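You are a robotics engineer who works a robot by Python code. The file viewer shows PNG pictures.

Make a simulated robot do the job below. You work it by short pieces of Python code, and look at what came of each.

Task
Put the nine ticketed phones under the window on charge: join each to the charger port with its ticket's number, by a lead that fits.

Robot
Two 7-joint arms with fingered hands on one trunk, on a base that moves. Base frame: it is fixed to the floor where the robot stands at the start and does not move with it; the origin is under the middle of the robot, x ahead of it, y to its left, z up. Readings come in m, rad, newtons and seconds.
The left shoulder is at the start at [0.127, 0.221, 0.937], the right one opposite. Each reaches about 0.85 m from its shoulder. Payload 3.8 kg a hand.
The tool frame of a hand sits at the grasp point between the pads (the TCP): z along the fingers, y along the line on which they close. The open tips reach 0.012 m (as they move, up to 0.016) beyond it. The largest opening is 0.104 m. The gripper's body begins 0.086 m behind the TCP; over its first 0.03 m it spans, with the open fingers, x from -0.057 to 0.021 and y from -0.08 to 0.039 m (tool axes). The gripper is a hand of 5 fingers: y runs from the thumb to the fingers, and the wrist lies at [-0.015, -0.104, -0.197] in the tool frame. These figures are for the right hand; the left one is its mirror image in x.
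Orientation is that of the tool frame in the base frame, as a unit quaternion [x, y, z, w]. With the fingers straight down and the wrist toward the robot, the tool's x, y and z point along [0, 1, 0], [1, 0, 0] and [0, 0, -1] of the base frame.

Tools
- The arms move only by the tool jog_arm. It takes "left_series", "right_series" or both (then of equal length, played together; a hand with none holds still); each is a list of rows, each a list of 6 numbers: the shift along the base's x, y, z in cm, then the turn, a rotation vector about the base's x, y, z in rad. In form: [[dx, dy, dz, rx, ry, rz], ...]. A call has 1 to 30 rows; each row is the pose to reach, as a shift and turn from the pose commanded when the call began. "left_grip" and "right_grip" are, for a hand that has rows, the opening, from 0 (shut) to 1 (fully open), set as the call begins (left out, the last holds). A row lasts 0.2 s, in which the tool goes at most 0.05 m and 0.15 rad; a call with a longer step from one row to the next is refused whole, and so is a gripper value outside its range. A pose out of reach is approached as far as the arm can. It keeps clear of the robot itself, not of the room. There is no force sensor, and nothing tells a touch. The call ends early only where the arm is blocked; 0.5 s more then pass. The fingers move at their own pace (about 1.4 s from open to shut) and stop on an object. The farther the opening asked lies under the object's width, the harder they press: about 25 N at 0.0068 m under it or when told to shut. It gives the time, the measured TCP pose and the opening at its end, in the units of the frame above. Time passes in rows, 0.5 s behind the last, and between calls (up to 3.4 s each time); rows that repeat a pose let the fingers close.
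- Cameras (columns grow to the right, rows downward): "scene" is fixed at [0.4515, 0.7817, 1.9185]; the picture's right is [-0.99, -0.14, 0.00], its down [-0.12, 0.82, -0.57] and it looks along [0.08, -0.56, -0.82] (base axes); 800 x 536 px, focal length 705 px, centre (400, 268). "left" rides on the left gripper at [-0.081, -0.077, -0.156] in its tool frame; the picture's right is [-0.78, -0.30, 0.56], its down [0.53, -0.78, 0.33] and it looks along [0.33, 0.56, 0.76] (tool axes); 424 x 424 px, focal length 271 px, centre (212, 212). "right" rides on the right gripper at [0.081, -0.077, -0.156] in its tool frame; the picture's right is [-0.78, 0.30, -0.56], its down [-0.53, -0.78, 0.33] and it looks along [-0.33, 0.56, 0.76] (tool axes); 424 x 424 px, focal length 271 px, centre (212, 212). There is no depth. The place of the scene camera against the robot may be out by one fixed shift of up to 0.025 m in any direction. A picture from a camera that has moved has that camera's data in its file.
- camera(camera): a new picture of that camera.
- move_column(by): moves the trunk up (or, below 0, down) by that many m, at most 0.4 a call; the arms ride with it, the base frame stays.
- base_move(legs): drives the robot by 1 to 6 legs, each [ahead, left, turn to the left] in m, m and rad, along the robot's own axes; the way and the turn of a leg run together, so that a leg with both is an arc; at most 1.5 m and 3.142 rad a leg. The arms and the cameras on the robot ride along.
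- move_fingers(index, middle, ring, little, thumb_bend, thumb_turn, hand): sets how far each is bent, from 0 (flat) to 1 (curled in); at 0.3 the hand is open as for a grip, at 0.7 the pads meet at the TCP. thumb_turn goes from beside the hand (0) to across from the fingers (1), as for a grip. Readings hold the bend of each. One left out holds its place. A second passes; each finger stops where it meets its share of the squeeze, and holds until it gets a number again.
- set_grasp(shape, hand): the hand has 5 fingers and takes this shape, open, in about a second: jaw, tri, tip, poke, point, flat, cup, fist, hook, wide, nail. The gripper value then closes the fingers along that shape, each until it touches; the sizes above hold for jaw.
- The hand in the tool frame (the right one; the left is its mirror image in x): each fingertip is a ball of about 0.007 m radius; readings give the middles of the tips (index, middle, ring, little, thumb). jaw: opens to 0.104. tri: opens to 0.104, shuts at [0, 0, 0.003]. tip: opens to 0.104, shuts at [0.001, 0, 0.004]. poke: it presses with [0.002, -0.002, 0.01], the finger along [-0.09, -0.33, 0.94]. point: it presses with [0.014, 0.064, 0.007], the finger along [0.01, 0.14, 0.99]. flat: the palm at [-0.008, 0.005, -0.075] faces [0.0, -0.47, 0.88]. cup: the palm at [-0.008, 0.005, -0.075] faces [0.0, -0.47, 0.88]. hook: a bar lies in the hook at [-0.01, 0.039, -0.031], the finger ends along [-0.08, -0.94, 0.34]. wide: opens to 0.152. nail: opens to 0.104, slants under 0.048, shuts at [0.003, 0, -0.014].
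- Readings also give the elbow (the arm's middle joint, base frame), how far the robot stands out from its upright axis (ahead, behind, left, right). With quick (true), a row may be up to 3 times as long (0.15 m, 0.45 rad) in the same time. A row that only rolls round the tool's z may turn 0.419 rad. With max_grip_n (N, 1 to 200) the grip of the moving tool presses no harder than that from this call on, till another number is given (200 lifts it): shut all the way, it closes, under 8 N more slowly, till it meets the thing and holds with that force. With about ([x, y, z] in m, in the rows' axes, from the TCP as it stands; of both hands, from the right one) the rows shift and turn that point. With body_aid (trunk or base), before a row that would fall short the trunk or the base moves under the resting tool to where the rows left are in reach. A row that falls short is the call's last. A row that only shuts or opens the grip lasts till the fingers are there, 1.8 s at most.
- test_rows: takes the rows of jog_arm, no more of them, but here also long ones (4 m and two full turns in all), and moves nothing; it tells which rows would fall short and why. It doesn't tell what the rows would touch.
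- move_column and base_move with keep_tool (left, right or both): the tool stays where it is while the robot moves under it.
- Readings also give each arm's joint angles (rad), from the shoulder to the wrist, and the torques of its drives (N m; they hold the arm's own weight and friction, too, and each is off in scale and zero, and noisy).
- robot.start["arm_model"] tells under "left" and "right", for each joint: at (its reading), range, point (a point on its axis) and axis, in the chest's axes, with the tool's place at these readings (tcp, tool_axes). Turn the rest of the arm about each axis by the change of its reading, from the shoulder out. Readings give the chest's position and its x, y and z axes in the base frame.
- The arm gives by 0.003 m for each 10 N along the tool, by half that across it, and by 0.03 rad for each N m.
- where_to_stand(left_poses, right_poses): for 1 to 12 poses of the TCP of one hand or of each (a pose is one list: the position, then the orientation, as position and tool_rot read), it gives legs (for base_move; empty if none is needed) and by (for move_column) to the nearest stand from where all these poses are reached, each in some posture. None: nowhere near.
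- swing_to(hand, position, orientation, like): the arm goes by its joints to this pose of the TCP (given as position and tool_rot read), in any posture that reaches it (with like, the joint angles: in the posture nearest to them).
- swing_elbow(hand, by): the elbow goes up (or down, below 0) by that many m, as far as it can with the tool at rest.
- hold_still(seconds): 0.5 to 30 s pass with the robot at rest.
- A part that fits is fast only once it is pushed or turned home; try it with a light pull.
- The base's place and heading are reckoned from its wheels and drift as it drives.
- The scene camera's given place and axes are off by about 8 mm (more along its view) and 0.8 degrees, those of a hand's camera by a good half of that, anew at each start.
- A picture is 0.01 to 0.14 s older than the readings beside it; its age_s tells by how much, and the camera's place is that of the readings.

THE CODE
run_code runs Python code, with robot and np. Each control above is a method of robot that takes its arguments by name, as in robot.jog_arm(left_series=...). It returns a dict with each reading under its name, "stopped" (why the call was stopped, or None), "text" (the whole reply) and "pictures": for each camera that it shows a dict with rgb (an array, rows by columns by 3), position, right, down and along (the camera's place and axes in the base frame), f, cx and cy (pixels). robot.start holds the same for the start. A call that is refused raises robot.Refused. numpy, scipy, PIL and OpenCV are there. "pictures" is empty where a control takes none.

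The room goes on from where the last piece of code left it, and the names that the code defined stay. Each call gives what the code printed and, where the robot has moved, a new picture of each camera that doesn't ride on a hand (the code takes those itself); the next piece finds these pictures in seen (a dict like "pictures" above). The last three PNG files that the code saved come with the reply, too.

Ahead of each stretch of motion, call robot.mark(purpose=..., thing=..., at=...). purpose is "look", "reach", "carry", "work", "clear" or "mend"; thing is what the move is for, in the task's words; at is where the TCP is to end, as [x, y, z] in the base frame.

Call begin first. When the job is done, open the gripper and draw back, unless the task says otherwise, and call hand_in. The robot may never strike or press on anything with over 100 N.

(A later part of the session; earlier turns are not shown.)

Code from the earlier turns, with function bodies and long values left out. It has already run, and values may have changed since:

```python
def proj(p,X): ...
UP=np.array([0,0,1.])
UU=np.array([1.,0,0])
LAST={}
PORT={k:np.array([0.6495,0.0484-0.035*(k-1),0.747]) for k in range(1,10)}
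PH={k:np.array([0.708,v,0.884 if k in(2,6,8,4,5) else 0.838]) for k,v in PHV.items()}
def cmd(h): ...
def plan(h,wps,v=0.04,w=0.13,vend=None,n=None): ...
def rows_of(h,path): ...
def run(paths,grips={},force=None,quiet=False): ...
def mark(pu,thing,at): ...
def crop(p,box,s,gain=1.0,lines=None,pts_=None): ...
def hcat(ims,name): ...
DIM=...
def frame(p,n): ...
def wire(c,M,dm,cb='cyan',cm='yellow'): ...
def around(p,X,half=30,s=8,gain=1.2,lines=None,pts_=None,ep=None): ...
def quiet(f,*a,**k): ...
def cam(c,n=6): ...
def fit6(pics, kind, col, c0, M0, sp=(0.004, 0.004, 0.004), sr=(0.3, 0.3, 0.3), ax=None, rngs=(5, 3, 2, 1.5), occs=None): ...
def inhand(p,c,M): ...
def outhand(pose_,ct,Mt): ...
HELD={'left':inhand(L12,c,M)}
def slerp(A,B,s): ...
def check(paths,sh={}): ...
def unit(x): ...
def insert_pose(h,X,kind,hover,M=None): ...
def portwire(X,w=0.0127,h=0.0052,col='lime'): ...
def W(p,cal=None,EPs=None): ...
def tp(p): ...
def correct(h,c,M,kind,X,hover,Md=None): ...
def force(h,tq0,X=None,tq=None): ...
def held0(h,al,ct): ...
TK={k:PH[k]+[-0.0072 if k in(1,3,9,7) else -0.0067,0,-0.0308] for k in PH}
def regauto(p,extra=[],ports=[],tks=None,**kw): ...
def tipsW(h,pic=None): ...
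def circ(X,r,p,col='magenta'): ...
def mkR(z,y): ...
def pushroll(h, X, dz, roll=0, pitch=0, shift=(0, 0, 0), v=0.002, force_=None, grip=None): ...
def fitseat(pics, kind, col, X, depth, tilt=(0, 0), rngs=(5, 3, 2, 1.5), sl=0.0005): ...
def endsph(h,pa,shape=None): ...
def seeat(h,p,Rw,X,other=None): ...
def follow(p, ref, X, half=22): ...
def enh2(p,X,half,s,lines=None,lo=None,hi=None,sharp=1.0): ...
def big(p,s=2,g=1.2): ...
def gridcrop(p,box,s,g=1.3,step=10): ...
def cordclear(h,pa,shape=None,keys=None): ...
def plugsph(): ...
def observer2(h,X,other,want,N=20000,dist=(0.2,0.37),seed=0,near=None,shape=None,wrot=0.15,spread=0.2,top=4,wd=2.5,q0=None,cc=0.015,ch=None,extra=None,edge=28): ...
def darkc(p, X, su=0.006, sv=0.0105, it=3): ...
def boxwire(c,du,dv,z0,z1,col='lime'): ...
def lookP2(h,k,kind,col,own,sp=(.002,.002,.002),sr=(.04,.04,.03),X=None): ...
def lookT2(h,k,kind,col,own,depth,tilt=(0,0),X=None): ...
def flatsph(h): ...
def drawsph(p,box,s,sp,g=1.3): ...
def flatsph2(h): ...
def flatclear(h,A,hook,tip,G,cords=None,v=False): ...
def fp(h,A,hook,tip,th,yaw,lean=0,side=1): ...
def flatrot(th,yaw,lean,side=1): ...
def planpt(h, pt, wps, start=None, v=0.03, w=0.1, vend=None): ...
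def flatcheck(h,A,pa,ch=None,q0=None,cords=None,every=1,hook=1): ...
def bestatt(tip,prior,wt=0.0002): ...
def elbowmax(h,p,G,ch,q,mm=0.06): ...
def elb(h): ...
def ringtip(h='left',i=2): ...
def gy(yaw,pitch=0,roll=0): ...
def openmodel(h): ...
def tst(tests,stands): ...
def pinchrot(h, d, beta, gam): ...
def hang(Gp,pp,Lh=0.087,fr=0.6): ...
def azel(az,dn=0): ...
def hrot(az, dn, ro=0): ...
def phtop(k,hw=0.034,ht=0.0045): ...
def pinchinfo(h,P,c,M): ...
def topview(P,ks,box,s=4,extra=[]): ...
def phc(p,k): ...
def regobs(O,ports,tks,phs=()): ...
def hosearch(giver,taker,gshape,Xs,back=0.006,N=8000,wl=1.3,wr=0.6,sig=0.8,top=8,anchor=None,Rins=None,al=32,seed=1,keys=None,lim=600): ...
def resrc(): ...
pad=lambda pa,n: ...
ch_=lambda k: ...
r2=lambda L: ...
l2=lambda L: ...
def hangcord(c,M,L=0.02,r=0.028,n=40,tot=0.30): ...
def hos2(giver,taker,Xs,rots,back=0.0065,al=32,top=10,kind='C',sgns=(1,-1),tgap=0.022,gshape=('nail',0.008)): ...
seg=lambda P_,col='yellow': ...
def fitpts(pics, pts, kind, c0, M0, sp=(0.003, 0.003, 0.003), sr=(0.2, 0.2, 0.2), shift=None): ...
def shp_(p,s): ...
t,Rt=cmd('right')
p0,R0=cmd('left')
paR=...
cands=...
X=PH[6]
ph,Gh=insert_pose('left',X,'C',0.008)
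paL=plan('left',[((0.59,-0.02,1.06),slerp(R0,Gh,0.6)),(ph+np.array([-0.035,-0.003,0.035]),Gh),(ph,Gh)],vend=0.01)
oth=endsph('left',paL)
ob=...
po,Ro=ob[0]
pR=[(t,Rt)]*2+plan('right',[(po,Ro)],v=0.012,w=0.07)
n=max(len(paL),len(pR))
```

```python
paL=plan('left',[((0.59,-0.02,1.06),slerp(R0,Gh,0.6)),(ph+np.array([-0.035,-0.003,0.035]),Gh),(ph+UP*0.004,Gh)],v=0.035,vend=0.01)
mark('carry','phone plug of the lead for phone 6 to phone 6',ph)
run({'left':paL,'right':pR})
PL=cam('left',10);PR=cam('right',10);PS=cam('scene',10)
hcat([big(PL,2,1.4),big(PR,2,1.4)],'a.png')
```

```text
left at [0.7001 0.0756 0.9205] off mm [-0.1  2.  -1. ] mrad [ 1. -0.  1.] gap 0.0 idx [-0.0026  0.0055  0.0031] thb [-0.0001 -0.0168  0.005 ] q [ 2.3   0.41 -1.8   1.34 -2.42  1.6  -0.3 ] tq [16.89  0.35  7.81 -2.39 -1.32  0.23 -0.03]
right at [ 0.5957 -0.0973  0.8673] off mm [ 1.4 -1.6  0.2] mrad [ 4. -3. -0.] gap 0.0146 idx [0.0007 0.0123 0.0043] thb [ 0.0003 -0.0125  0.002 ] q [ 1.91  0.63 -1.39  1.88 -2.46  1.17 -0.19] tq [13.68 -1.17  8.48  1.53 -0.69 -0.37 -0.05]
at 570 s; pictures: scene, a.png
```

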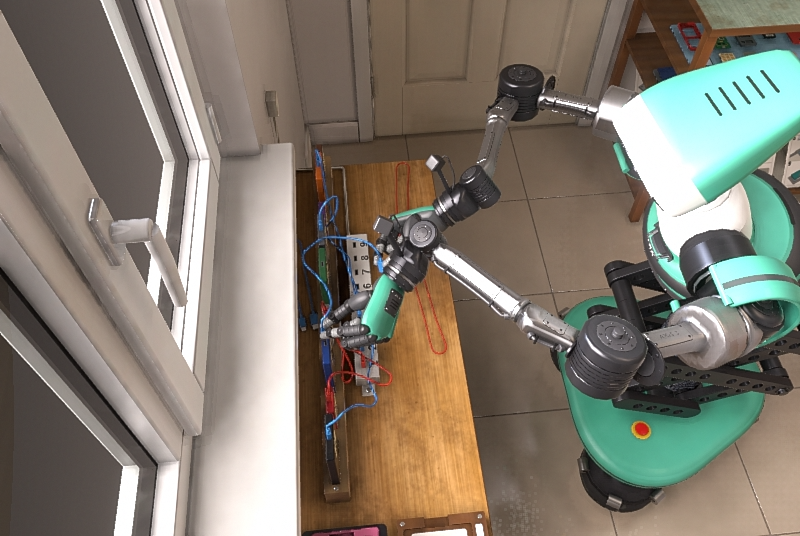

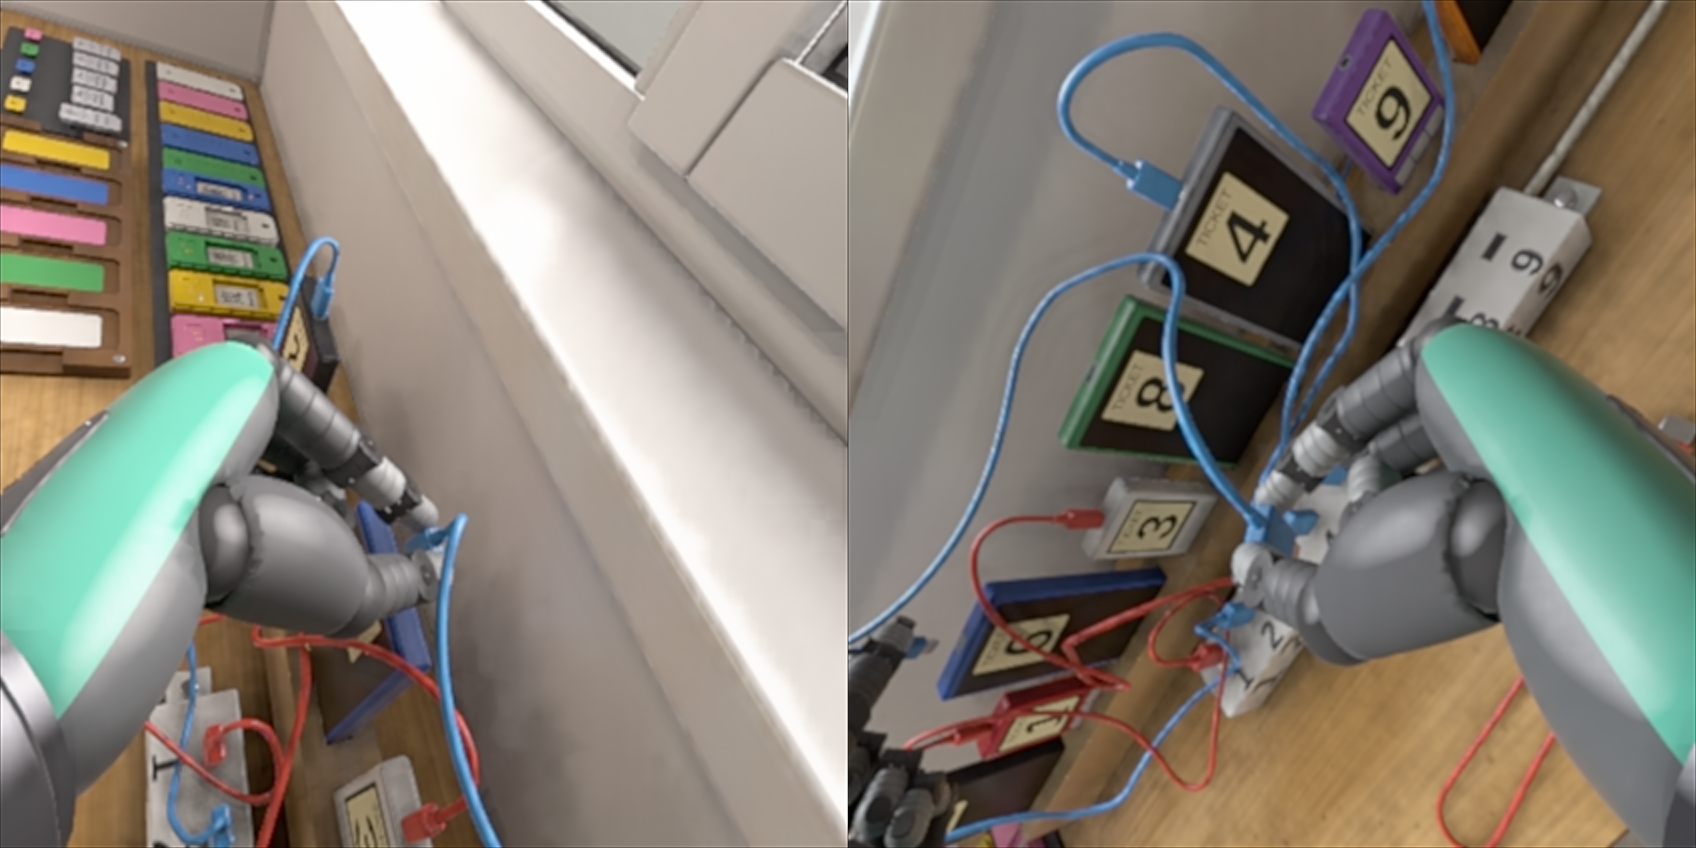

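```python
regobs(PR,[9],[3,4],[8])
print(proj(W(PR),PH[6]))
hcat([enh2(PR,PH[6]+UP*0.015,34,12,phtop(6)+portwire(PH[6],.0112,.006),sharp=0.5),enh2(PR,PH[6]+UP*0.015,34,12,sharp=0.5)],'a.png')
c0,M0=outhand(tp(PL),*HELD['left']);il,tl=tipsW('left',PL)
hcat([enh2(PL,c0,36,10,wire(c0,M0,DIM['C'])+circ(il,.007,PL)+circ(tl,.007,PL)+phtop(6)+portwire(PH[6],.0112,.006),sharp=0.5),enh2(PL,c0,36,10,sharp=0.5),around(PS,c0,21,15,1.2,wire(c0,M0,DIM['C'])+circ(il,.007,PS)+circ(tl,.007,PS))],'b.png');print(LAST['left_bend'])
```

```text
tickets [3, 4]
reg right [-0.2 -0.9  0.3  0.3 -0.5  0.3] res px [ 0.  -0.1  1.2 -2.3 -0.5  0.1 -0.1  0.3]
[ 55.3103 321.1088]
[0.67, 0.98, 1.0, 1.0, 0.7, 1.0]
at 570 s; pictures: a.png
```

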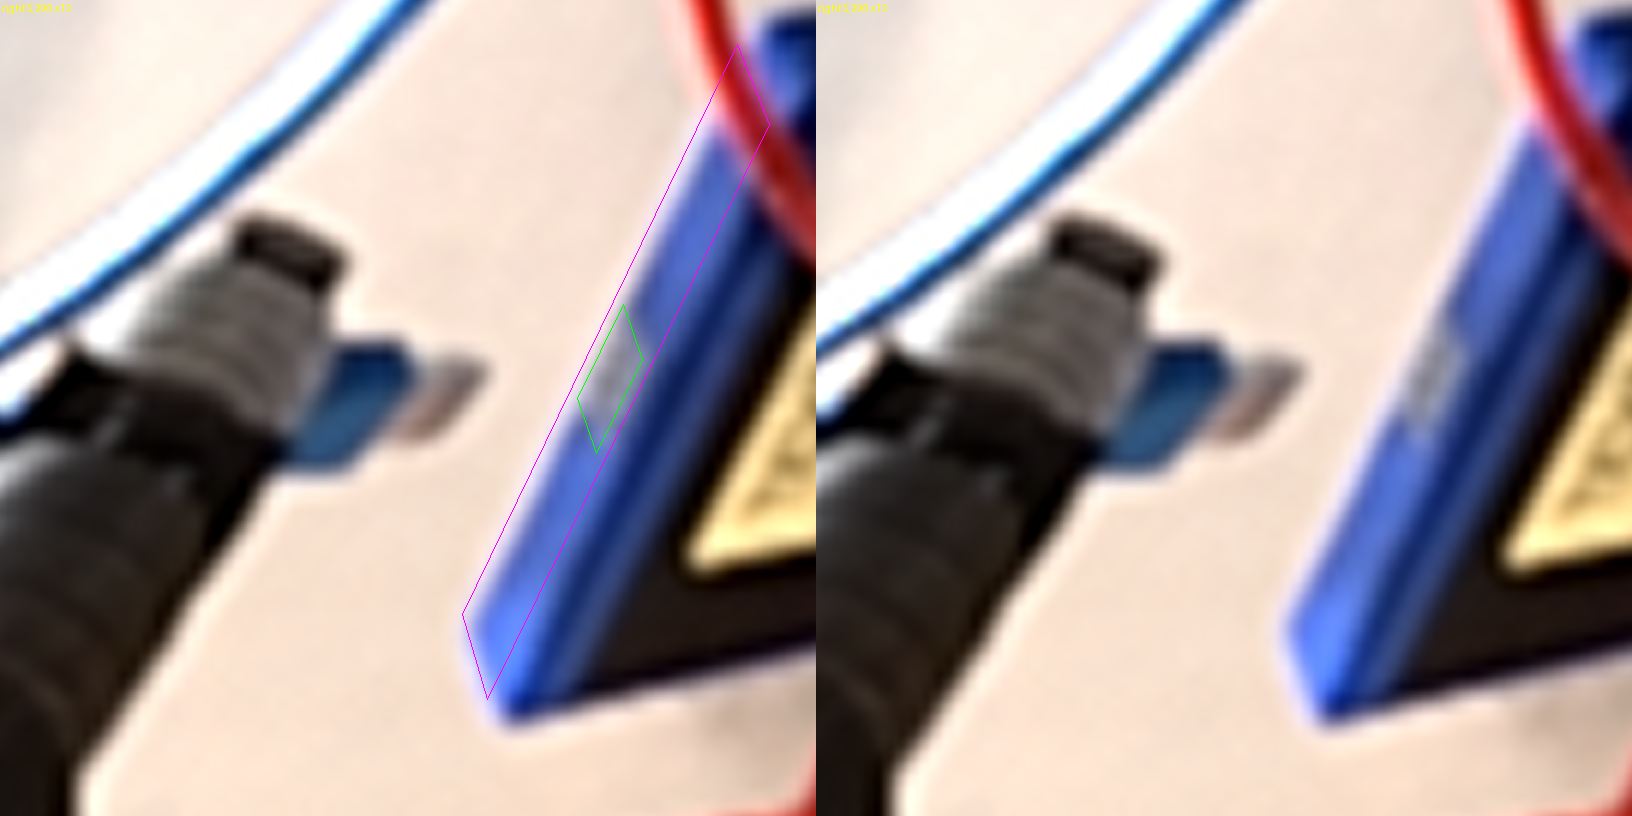

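View /tmp/b.png

```text
The path /tmp/b.png does not exist. Please provide a valid path.
```

```python
regobs(PR,[9],[3,4],[6])
OREF={k:PR[k] for k in PR}
c0,M0=outhand(tp(PL),HELD['left'][0]+np.array([0,-0.0035,0]),HELD['left'][1])
c,M,E,x=fit6([PR,PL],'C','blue',c0,M0,sp=(.003,)*3,sr=(.15,.15,.15),rngs=(4,3,2,1.5));pinchinfo('left',PL,c,M);print(M[:,2],'tip',np.round(1e3*(c+M[:,0]*0.017-PH[6]),1))
ex=wire(c,M,DIM['C'])+phtop(6)+portwire(PH[6],.0112,.006)
hcat([enh2(PR,PH[6]+UP*0.015,24,12,ex,sharp=0.5),around(PL,c,29,10,1.4,ex,None,E[1]),enh2(PL,c,29,10,sharp=0.5)],'a.png')
```

```text
tickets [3, 4]
reg right [-0.5 -0.7 -0.2  0.7 -0.7  2.7] res px [ 0.  -0.3 -2.5 -2.8  0.1  0.2  0.1  0.5]
c [0.7051 0.0688 0.914 ] axis [ 0.0775  0.1943 -0.9779] in hand [ 0.0036 -0.0062  0.0077] alpha 34.8 pinch (along,width,thick) [-5.9 -1.7  0.1] y [ 0.193 -0.981  0.026]
[-0.9969  0.0246 -0.0741] tip [ 0.6  0.4 13.1]
at 570 s; pictures: a.png
```

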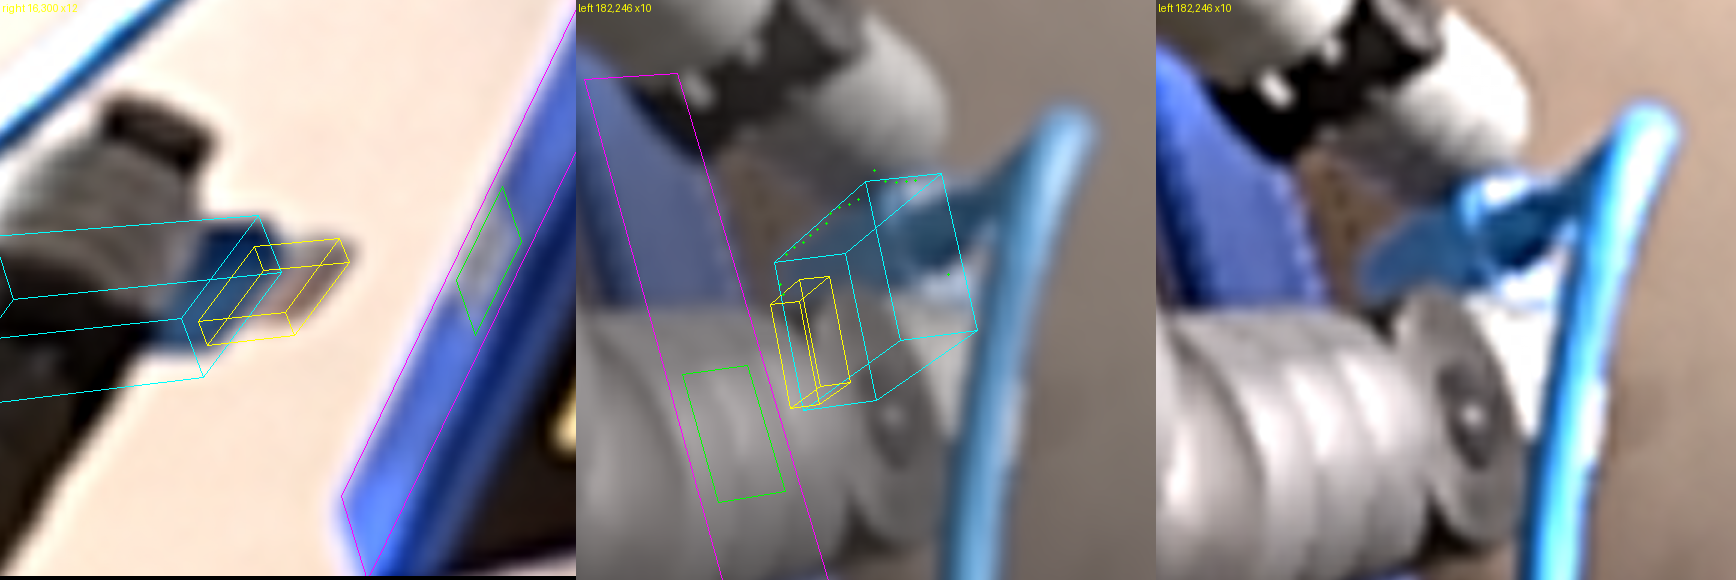

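```python
PR=cam('right',20);PL=cam('left',14);PS=cam('scene',12)
hcat([gridcrop(PR,(20,300,70,350),16,1.3,5),gridcrop(PL,(190,252,235,297),16,1.6,5)],'a.png')
hcat([gridcrop(PS,(305,312,350,372),12,1.3,5),gridcrop(PL,(165,240,225,350),7,1.6,10)],'b.png')
```

```text
at 570 s; pictures: a.png, b.png
```

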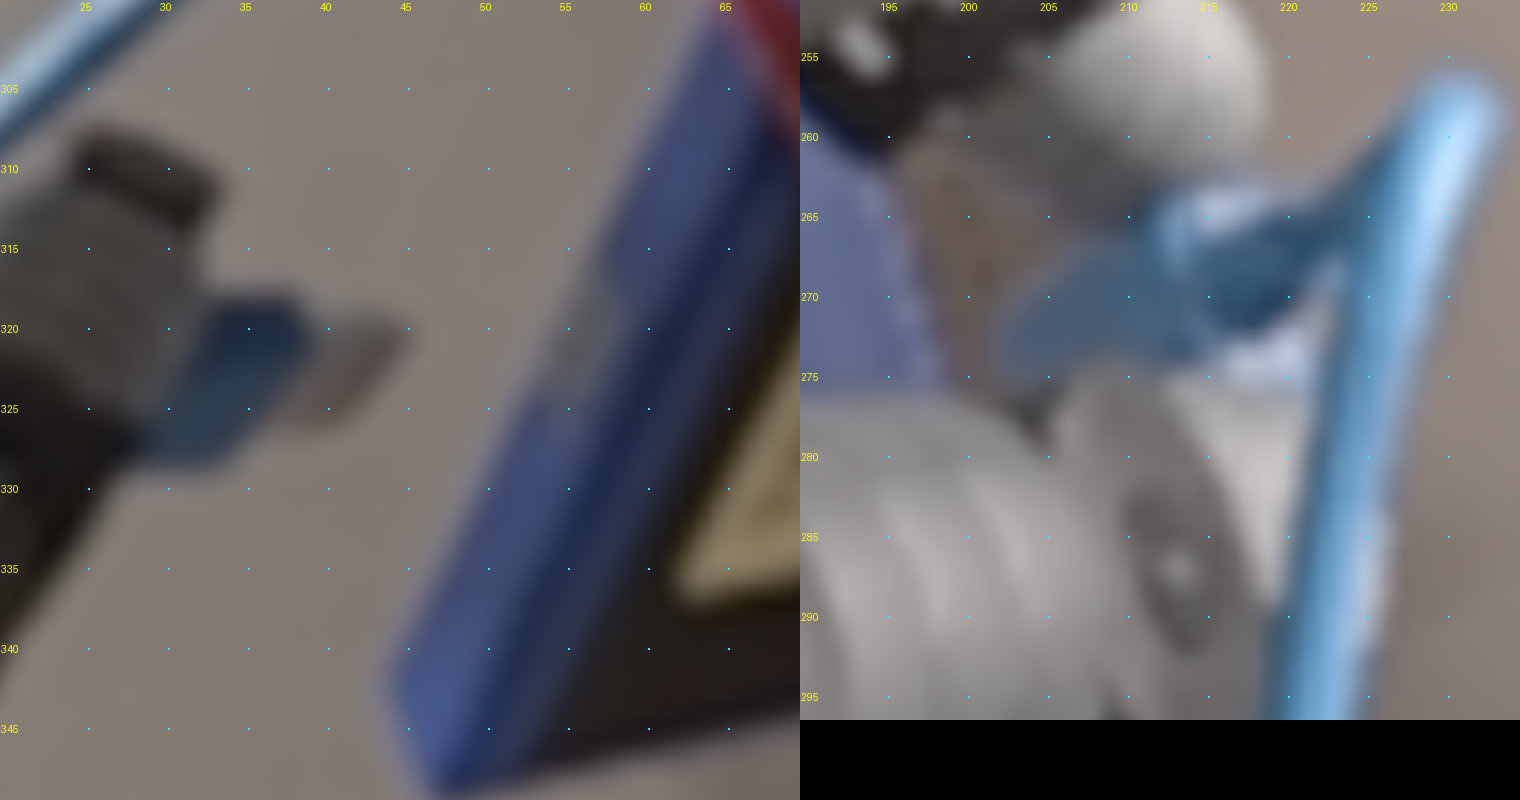

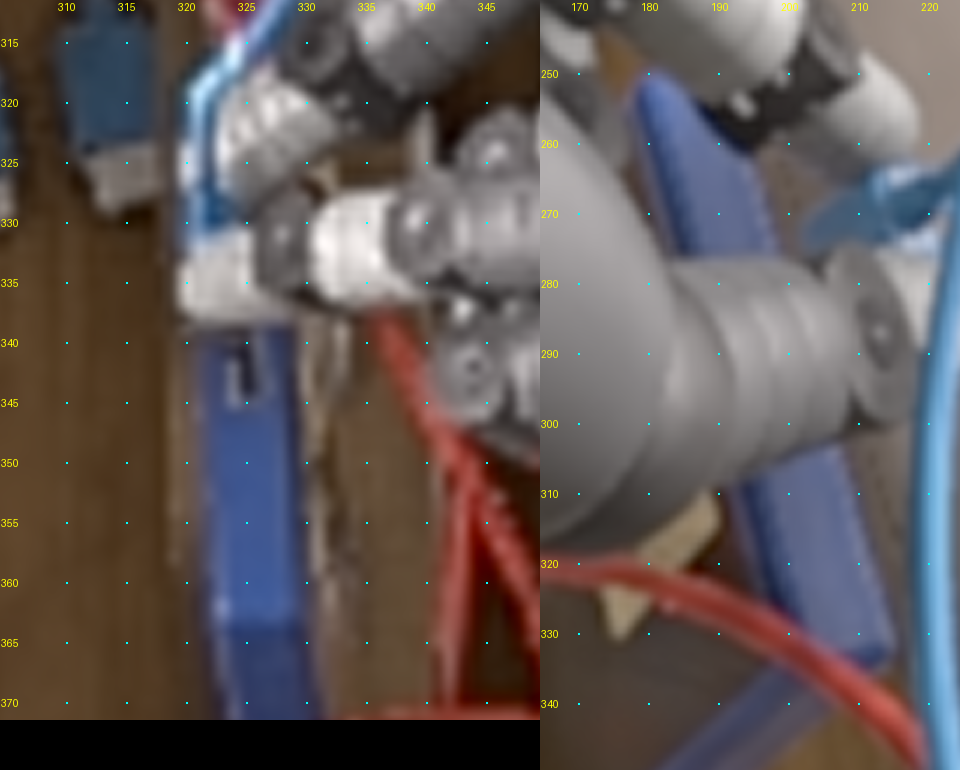

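```python
regauto(PR,extra=[(PH[6],np.array([55.6,321.2])),(PORT[9],darkc(PR,PORT[9]))],tks=[3,4])
OREF={k:PR[k] for k in PR}
eR=[(33,317.8),(37,317.7),(39,320),(38.5,322.8),(36,326),(33.5,328.5),(30,329)]
eL=[(201.5,274),(202.5,270.5),(205,267.8),(208,266),(213,263),(217,262.7)]
c,M,_=fitpts([PR,PL],[eR,eL],'C',c,M,sp=(.002,)*3,sr=(.1,.1,.1),shift=[0.01,0.7]);pinchinfo('left',PL,c,M);print(M[:,2],'tip',np.round(1e3*(c+M[:,0]*0.017-PH[6]),1),proj(W(PR),c+M[:,0]*0.017))
ex=wire(c,M,DIM['C'])+phtop(6)+portwire(PH[6],.0112,.006)
hcat([enh2(PR,PH[6]+UP*0.015,24,12,ex,sharp=0.5),around(PL,c,48,6,1.4,ex),around(PS,c,20,14,1.3,ex)],'a.png')
```

```text
tickets [3, 4]
reg right [-0.4 -0.5  0.1  1.  -0.3  0.7] res px [-0.  -0.2  0.1 -0.2 -0.3  0.   0.1  0.2]
rms 0.63 shifts [ 0.  -0.  -0.7 -0.5]
c [0.7062 0.0696 0.9122] axis [ 0.0486  0.172  -0.9839] in hand [ 0.0046 -0.0054  0.0096] alpha 33.3 pinch (along,width,thick) [-7.9 -1.   1.4] y [ 0.171 -0.978  0.116]
[-0.993   0.1145 -0.0291] tip [ 1.2  0.8 11.2] [ 43.0771 322.6244]
at 570 s; pictures: a.png
```

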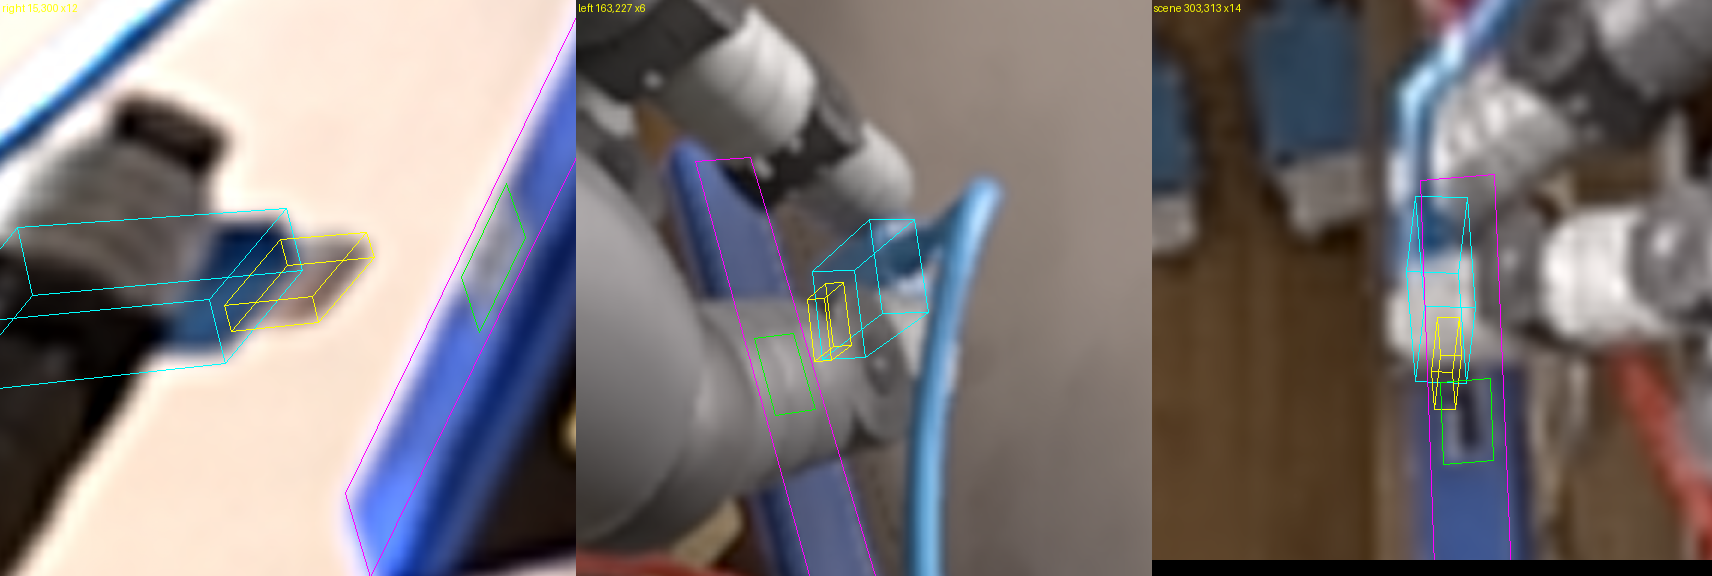

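```python
Mx=frame([0.02,0.175,-0.984],[-1,0.03,0]);cx=c+(M[:,0]-Mx[:,0])*0.013
HELD['left']=inhand(PL,cx,Mx)
pt,Rt=correct('left',cx,Mx,'C',PH[6],0.003)
pa=plan('left',[(pt,Rt)],v=0.005,w=0.05);check({'left':pa});cordclear('left',pa)
run({'left':pa})
def look6(box=(28,296,78,346)):
    P=cam('left',14);O=cam('right',20);S_=cam('scene',12)
    for kk in('position','right','down','along','pose','ep','adj'):
        if kk in OREF: O[kk]=OREF[kk]
    return P,O,S_
P,O,S_=look6();c0,M0=outhand(tp(P),*HELD['left']);ex=wire(c0,M0,DIM['C'])+portwire(PH[6],.0112,.006)
print('tip',np.round(1e3*(c0+M0[:,0]*0.017-PH[6]),1))
hcat([gridcrop(O,(28,300,68,340),16,1.4,5),crop(O,(28,300,68,340),16,1.4,ex),crop(P,(185,245,245,305),10,1.5,ex+phtop(6))],'a.png')
hcat([crop(S_,(305,312,345,352),14,1.3,ex+phtop(6)),crop(S_,(305,312,345,352),14,1.3)],'b.png')
```

```text
left n 5 err 0.0000 margin 0.43 |j6| 1.53 body ((0.0278, 6, 'ph6'), 4) fingers ((0.0184, 0, 'ph6'), 4) q [ 2.33  0.43 -1.82  1.32 -2.27  1.53 -0.2 ]
between (0.0688, 0)
cords left (0.0402, 4, 6, [0.696, 0.126, 0.876])
left at [0.699  0.0773 0.9143] off mm [-0.4  0.1  1.4] mrad [-3. -1. -1.] gap 0.0 idx [-0.0016  0.0081  0.0052] thb [ 0.0012 -0.0144  0.0052] q [ 2.27  0.44 -1.73  1.32 -2.34  1.57 -0.24] tq [16.89  0.21  7.94 -1.84 -1.14  0.01 -0.04]
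tip [ 0.9 -2.5  5. ]
at 571 s; pictures: scene, a.png, b.png
```

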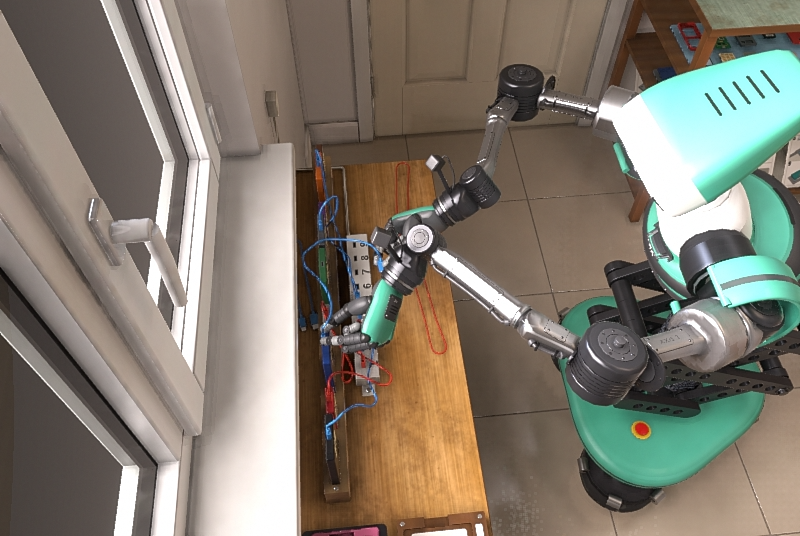

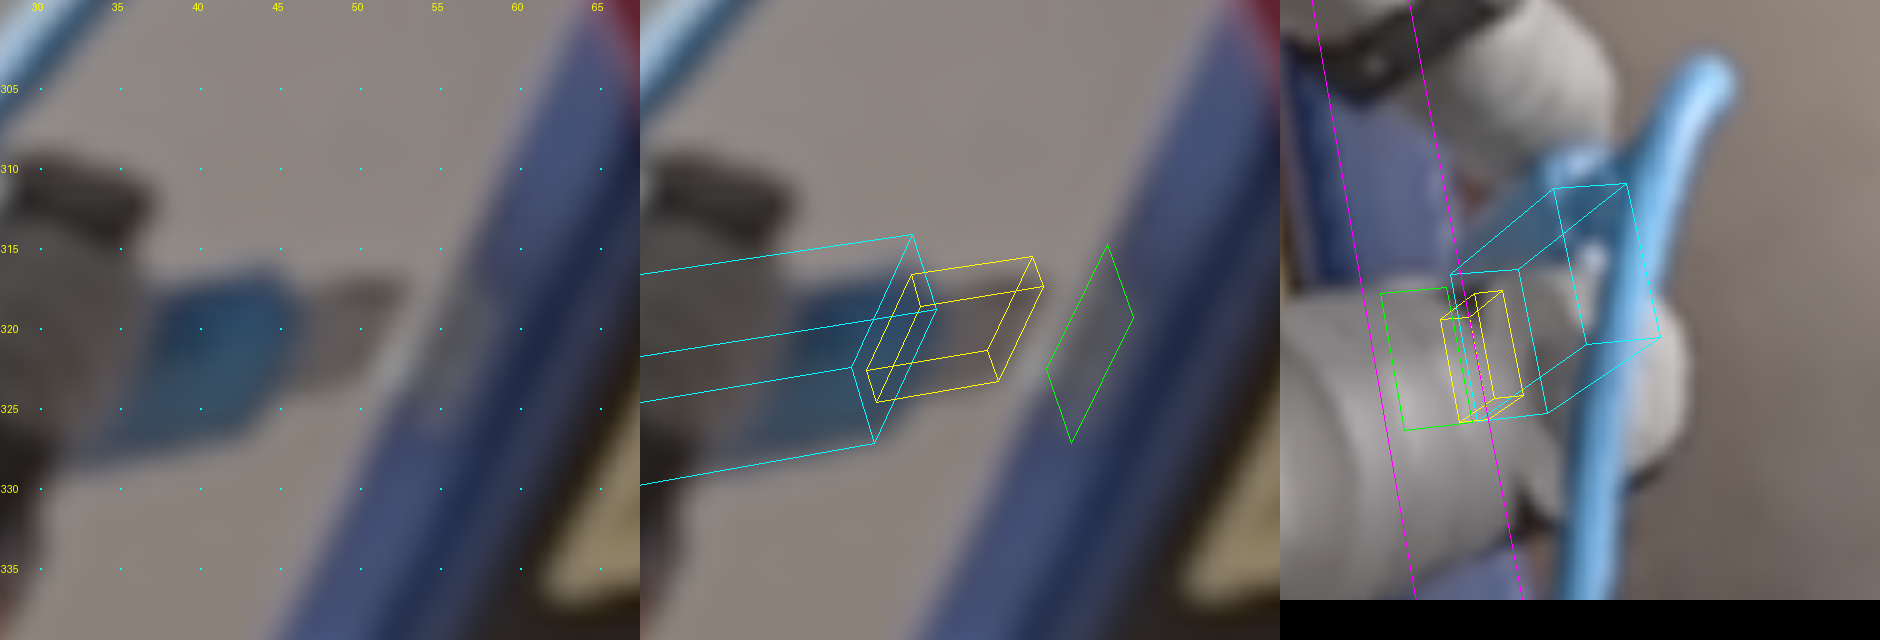

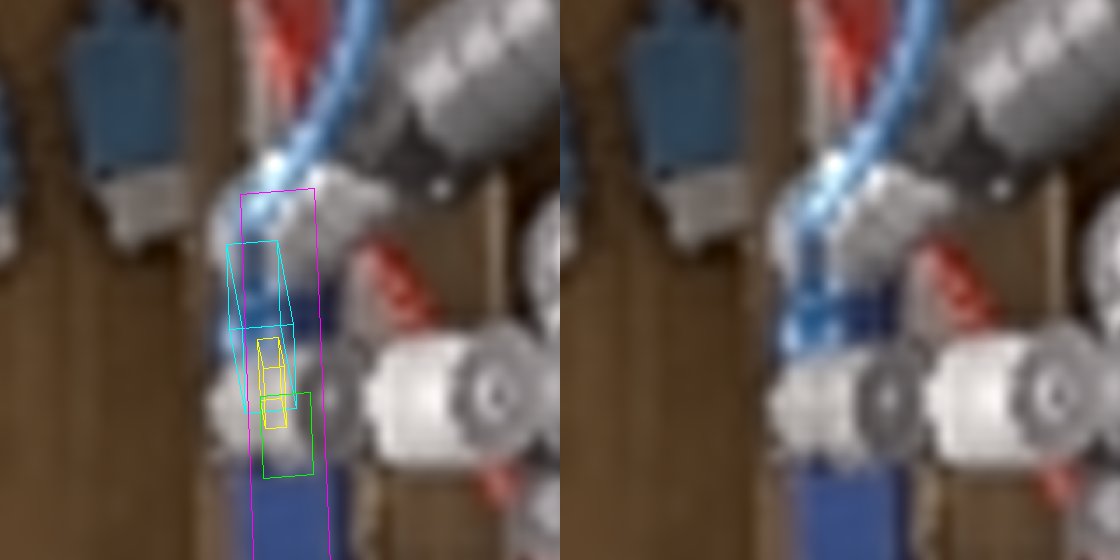

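```python
eR=[(38,317.3),(41,316.7),(44.5,316.2),(46.3,319),(45.5,322.5),(42.8,326.2),(39,327.3),(35,328)]
eL=[(201,270),(203,267),(206.5,264.5),(211,260),(215,259.3)]
c1=c0+tp(P)[1].apply([0,0.0024,0])
c,M,_=fitpts([O,P],[eR,eL],'C',c1,M0,sp=(.002,)*3,sr=(.05,.08,.08),shift=[0.01,0.7]);pinchinfo('left',P,c,M);print(M[:,2],'tip',np.round(1e3*(c+M[:,0]*0.017-PH[6]),1),proj(W(O),c+M[:,0]*0.017))
c2,M2,E,x=fit6([O,P],'C','blue',c1,M0,sp=(.002,)*3,sr=(.04,.08,.08),rngs=(3,2,1.5));print('auto',M2[:,0],np.round(1e3*(c2+M2[:,0]*0.017-PH[6]),1))
ex=wire(c,M,DIM['C'])+portwire(PH[6],.0112,.006)
hcat([enh2(O,PH[6]+UP*0.008,18,16,ex,sharp=0.5),enh2(O,PH[6]+UP*0.008,18,16,sharp=0.5),crop(P,(170,240,240,345),6,1.5,ex+phtop(6))],'a.png')
```

```text
rms 0.83 shifts [-0.  -0.  -0.7 -0.4]
c [0.708  0.0723 0.9043] axis [-0.0301 -0.0311 -0.9991] in hand [ 0.0048 -0.0021  0.0119] alpha 30.0 pinch (along,width,thick) [-7.8  0.2  3.2] y [ 0.149 -0.983  0.109]
[-0.9962  0.0825  0.0274] tip [1.7 0.1 3. ] [ 51.9447 320.3349]
auto [-0.0191 -0.0315 -0.9993] [1.5 0.6 2.9]
at 571 s; pictures: a.png
```

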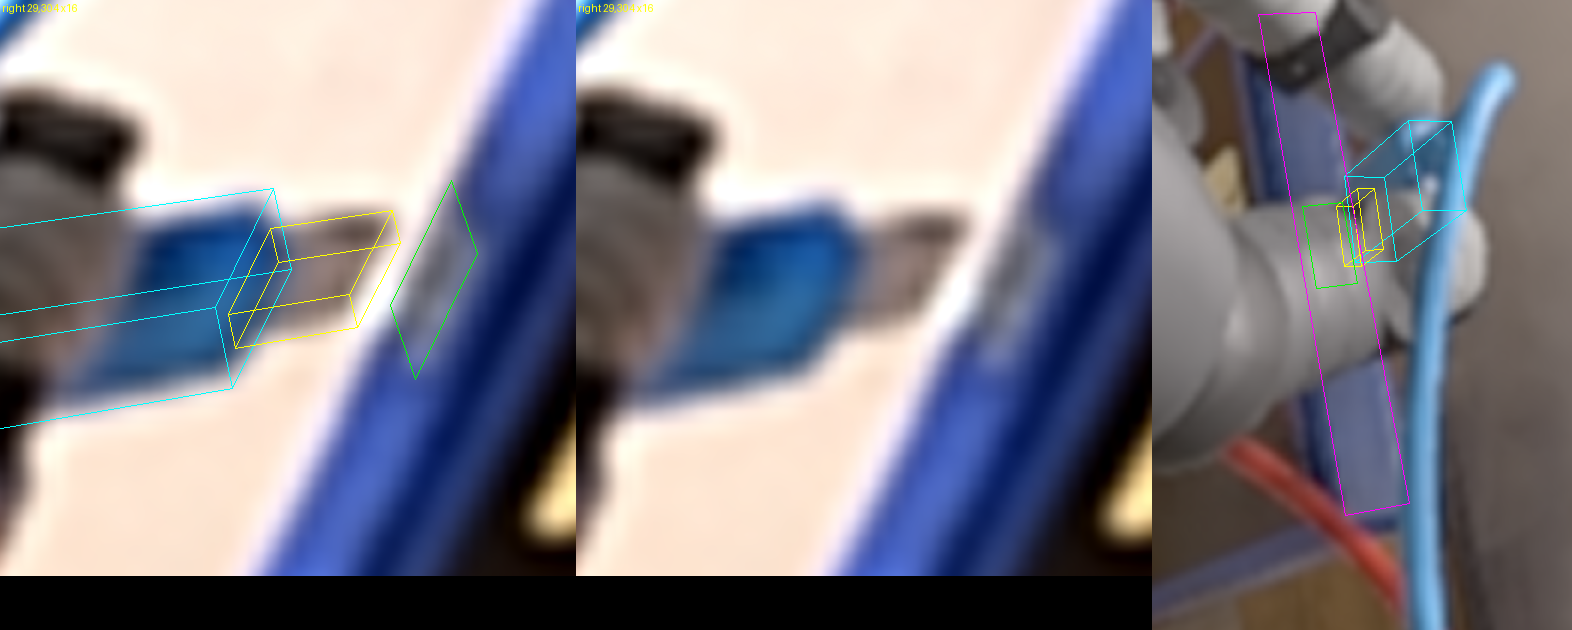

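```python
HELD['left']=inhand(P,c,M)
mark('work','phone plug into phone 6',cmd('left')[0]-UP*0.01)
pushroll('left',PH[6],0.002,roll=-1.0,pitch=-1.0,shift=(-0.0013,0.0003,0),v=0.003)
P,O,S_=look6();c0,M0=outhand(tp(P),*HELD['left'])
c,M,E,x=fit6([O,P],'C','blue',c0,M0,sp=(.002,)*3,sr=(.04,.05,.05),rngs=(3,2,1.5));print('auto',M[:,0],np.round(1e3*(c+M[:,0]*0.017-PH[6]),1),'kin',np.round(1e3*(c0+M0[:,0]*0.017-PH[6]),1))
ex=wire(c,M,DIM['C'])+portwire(PH[6],.0112,.006)
hcat([enh2(O,PH[6]+UP*0.008,18,14,ex,sharp=0.5),enh2(O,PH[6]+UP*0.008,18,14,sharp=0.5),crop(P,(170,240,240,345),5,1.5,ex+phtop(6)),crop(S_,(308,316,340,352),14,1.3,ex+phtop(6))],'a.png')
```

```text
left at [0.6991 0.0774 0.9107] off mm [ 1.4  0.4 -0.2] mrad [-0.  2. -2.] gap 0.0 idx [-0.0016  0.0081  0.0052] thb [ 0.0012 -0.0144  0.0052] q [ 2.27  0.44 -1.74  1.34 -2.36  1.58 -0.22] tq [17.5  -0.51  7.65 -2.7  -1.15  0.19 -0.09]
auto [ 0.0096 -0.0031 -0.9999] [1.1 2.1 0.7] kin [ 0.6  1.2 -0.2]
at 572 s; pictures: scene, a.png
```

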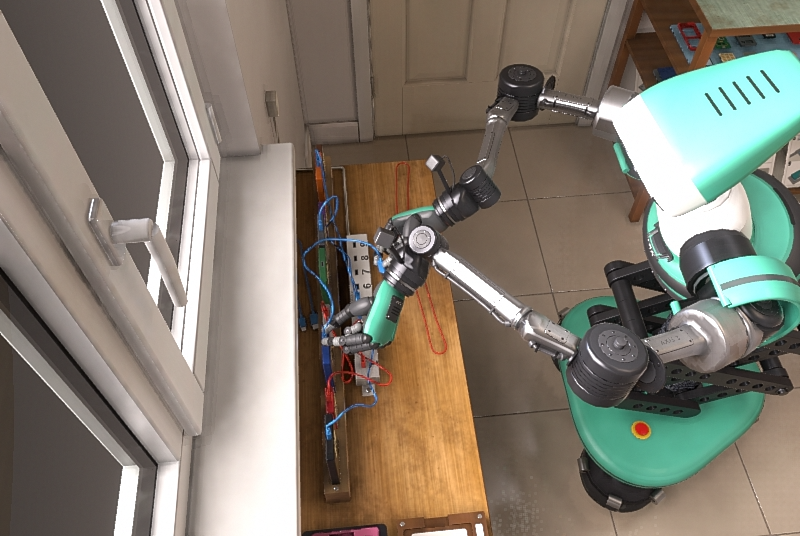

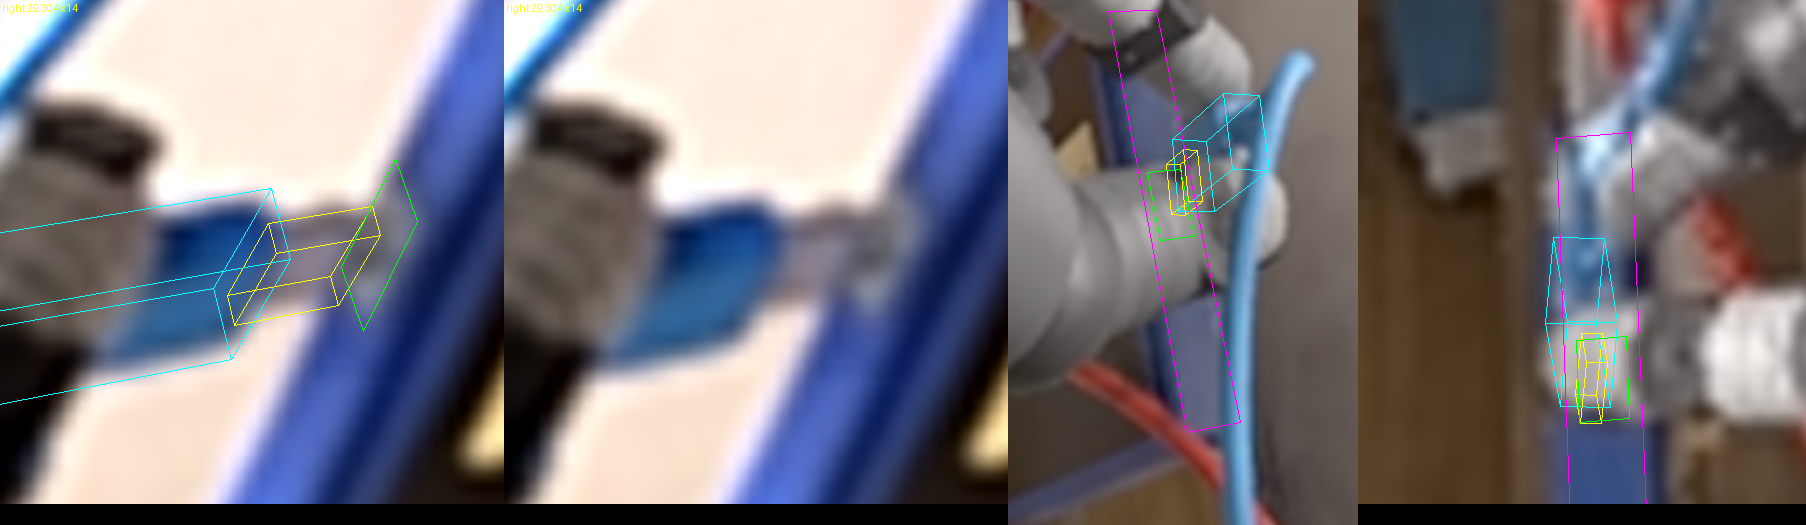

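```python
pushroll('left',PH[6],0.0,shift=(-0.0007,-0.0012,0),v=0.003)
tq0=np.array(LAST['left_joint torques'])
P,O,S_=look6();c0,M0=outhand(tp(P),*HELD['left'])
c,M,E,x=fit6([O,P],'C','blue',c0,M0,sp=(.002,)*3,sr=(.04,.05,.05),rngs=(3,2,1.5));tip=1e3*(c+M[:,0]*0.017-PH[6]);print('auto',M[:,0],np.round(tip,1),'kin',np.round(1e3*(c0+M0[:,0]*0.017-PH[6]),1))
if abs(tip[0])<0.9 and abs(tip[1]-0.5)<1.0:
    pushroll('left',PH[6],0.0065,v=0.002);print(force('left',tq0,PH[6]))
    P,O,S_=look6();c,M,E=fitseat([O,P],'C','blue',PH[6],0.002,(0,0),sl=0.001)
ex=wire(c,M,DIM['C'])+portwire(PH[6],.0112,.006)
hcat([enh2(O,PH[6]+UP*0.008,18,14,ex,sharp=0.5),enh2(O,PH[6]+UP*0.008,18,14,sharp=0.5),crop(P,(170,240,240,345),5,1.5,ex+phtop(6)),crop(S_,(308,316,340,352),14,1.3,ex+phtop(6))],'a.png')
```

```text
left at [0.6983 0.0768 0.9101] off mm [ 1.3  1.1 -0.8] mrad [1. 5. 1.] gap 0.0 idx [-0.0016  0.0081  0.0052] thb [ 0.0012 -0.0144  0.0052] q [ 2.27  0.44 -1.74  1.34 -2.36  1.58 -0.22] tq [16.58 -0.89  7.72 -1.77 -1.1   0.15  0.  ]
auto [-0.02   -0.001  -0.9998] [0.3 1.3 0.1] kin [0.2 0.3 0.1]
left at [0.6969 0.0767 0.907 ] off mm [-0.   0.9  2.6] mrad [-4. -2.  4.] gap 0.0 idx [-0.0013  0.007   0.0046] thb [-0.0004 -0.0141  0.0039] q [ 2.26  0.44 -1.74  1.35 -2.37  1.58 -0.21] tq [14.28 -0.71  6.85 -1.33 -0.1  -0.24 -0.25]
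(array([-1.,  1.,  4.]), array([ 0.4 ,  0.79,  0.26, -0.12,  0.22, -0.16, -0.1 ]))
depth 2.1 top->+v 7.4 top->wall -5.6 yaw -0.7 lat [ 1.5 -0.6] [12, 26]
at 574 s; pictures: scene, a.png
```

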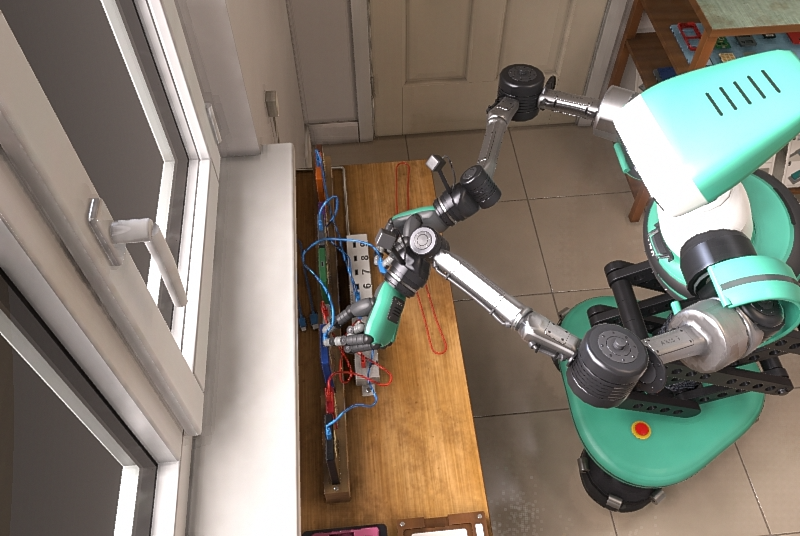

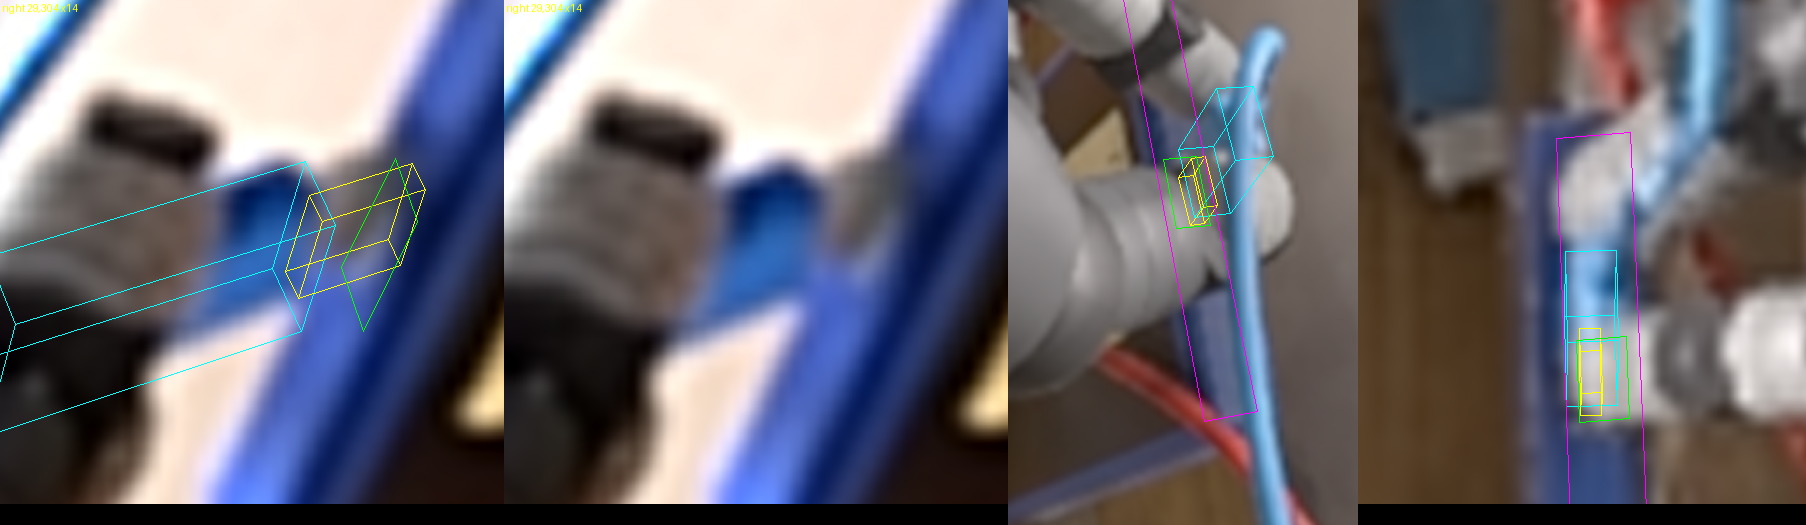

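```python
t_=dict(O);quiet(follow,t_,OREF,TK[6]-UP*0.008,11);print('ticket shift px',np.round([t_['cx']-OREF['cx'],t_['cy']-OREF['cy']],2),'per mm of u',proj(W(O),TK[6]+UU*0.001)-proj(W(O),TK[6]))
hcat([gridcrop(O,(25,298,70,350),15,1.5,5),gridcrop(P,(185,240,240,300),13,1.7,5),gridcrop(S_,(312,312,342,368),14,1.3,5)],'a.png')
```

```text
ticket shift px [11.74  8.44] per mm of u [-0.3044 -0.7096]
at 574 s; pictures: a.png
```

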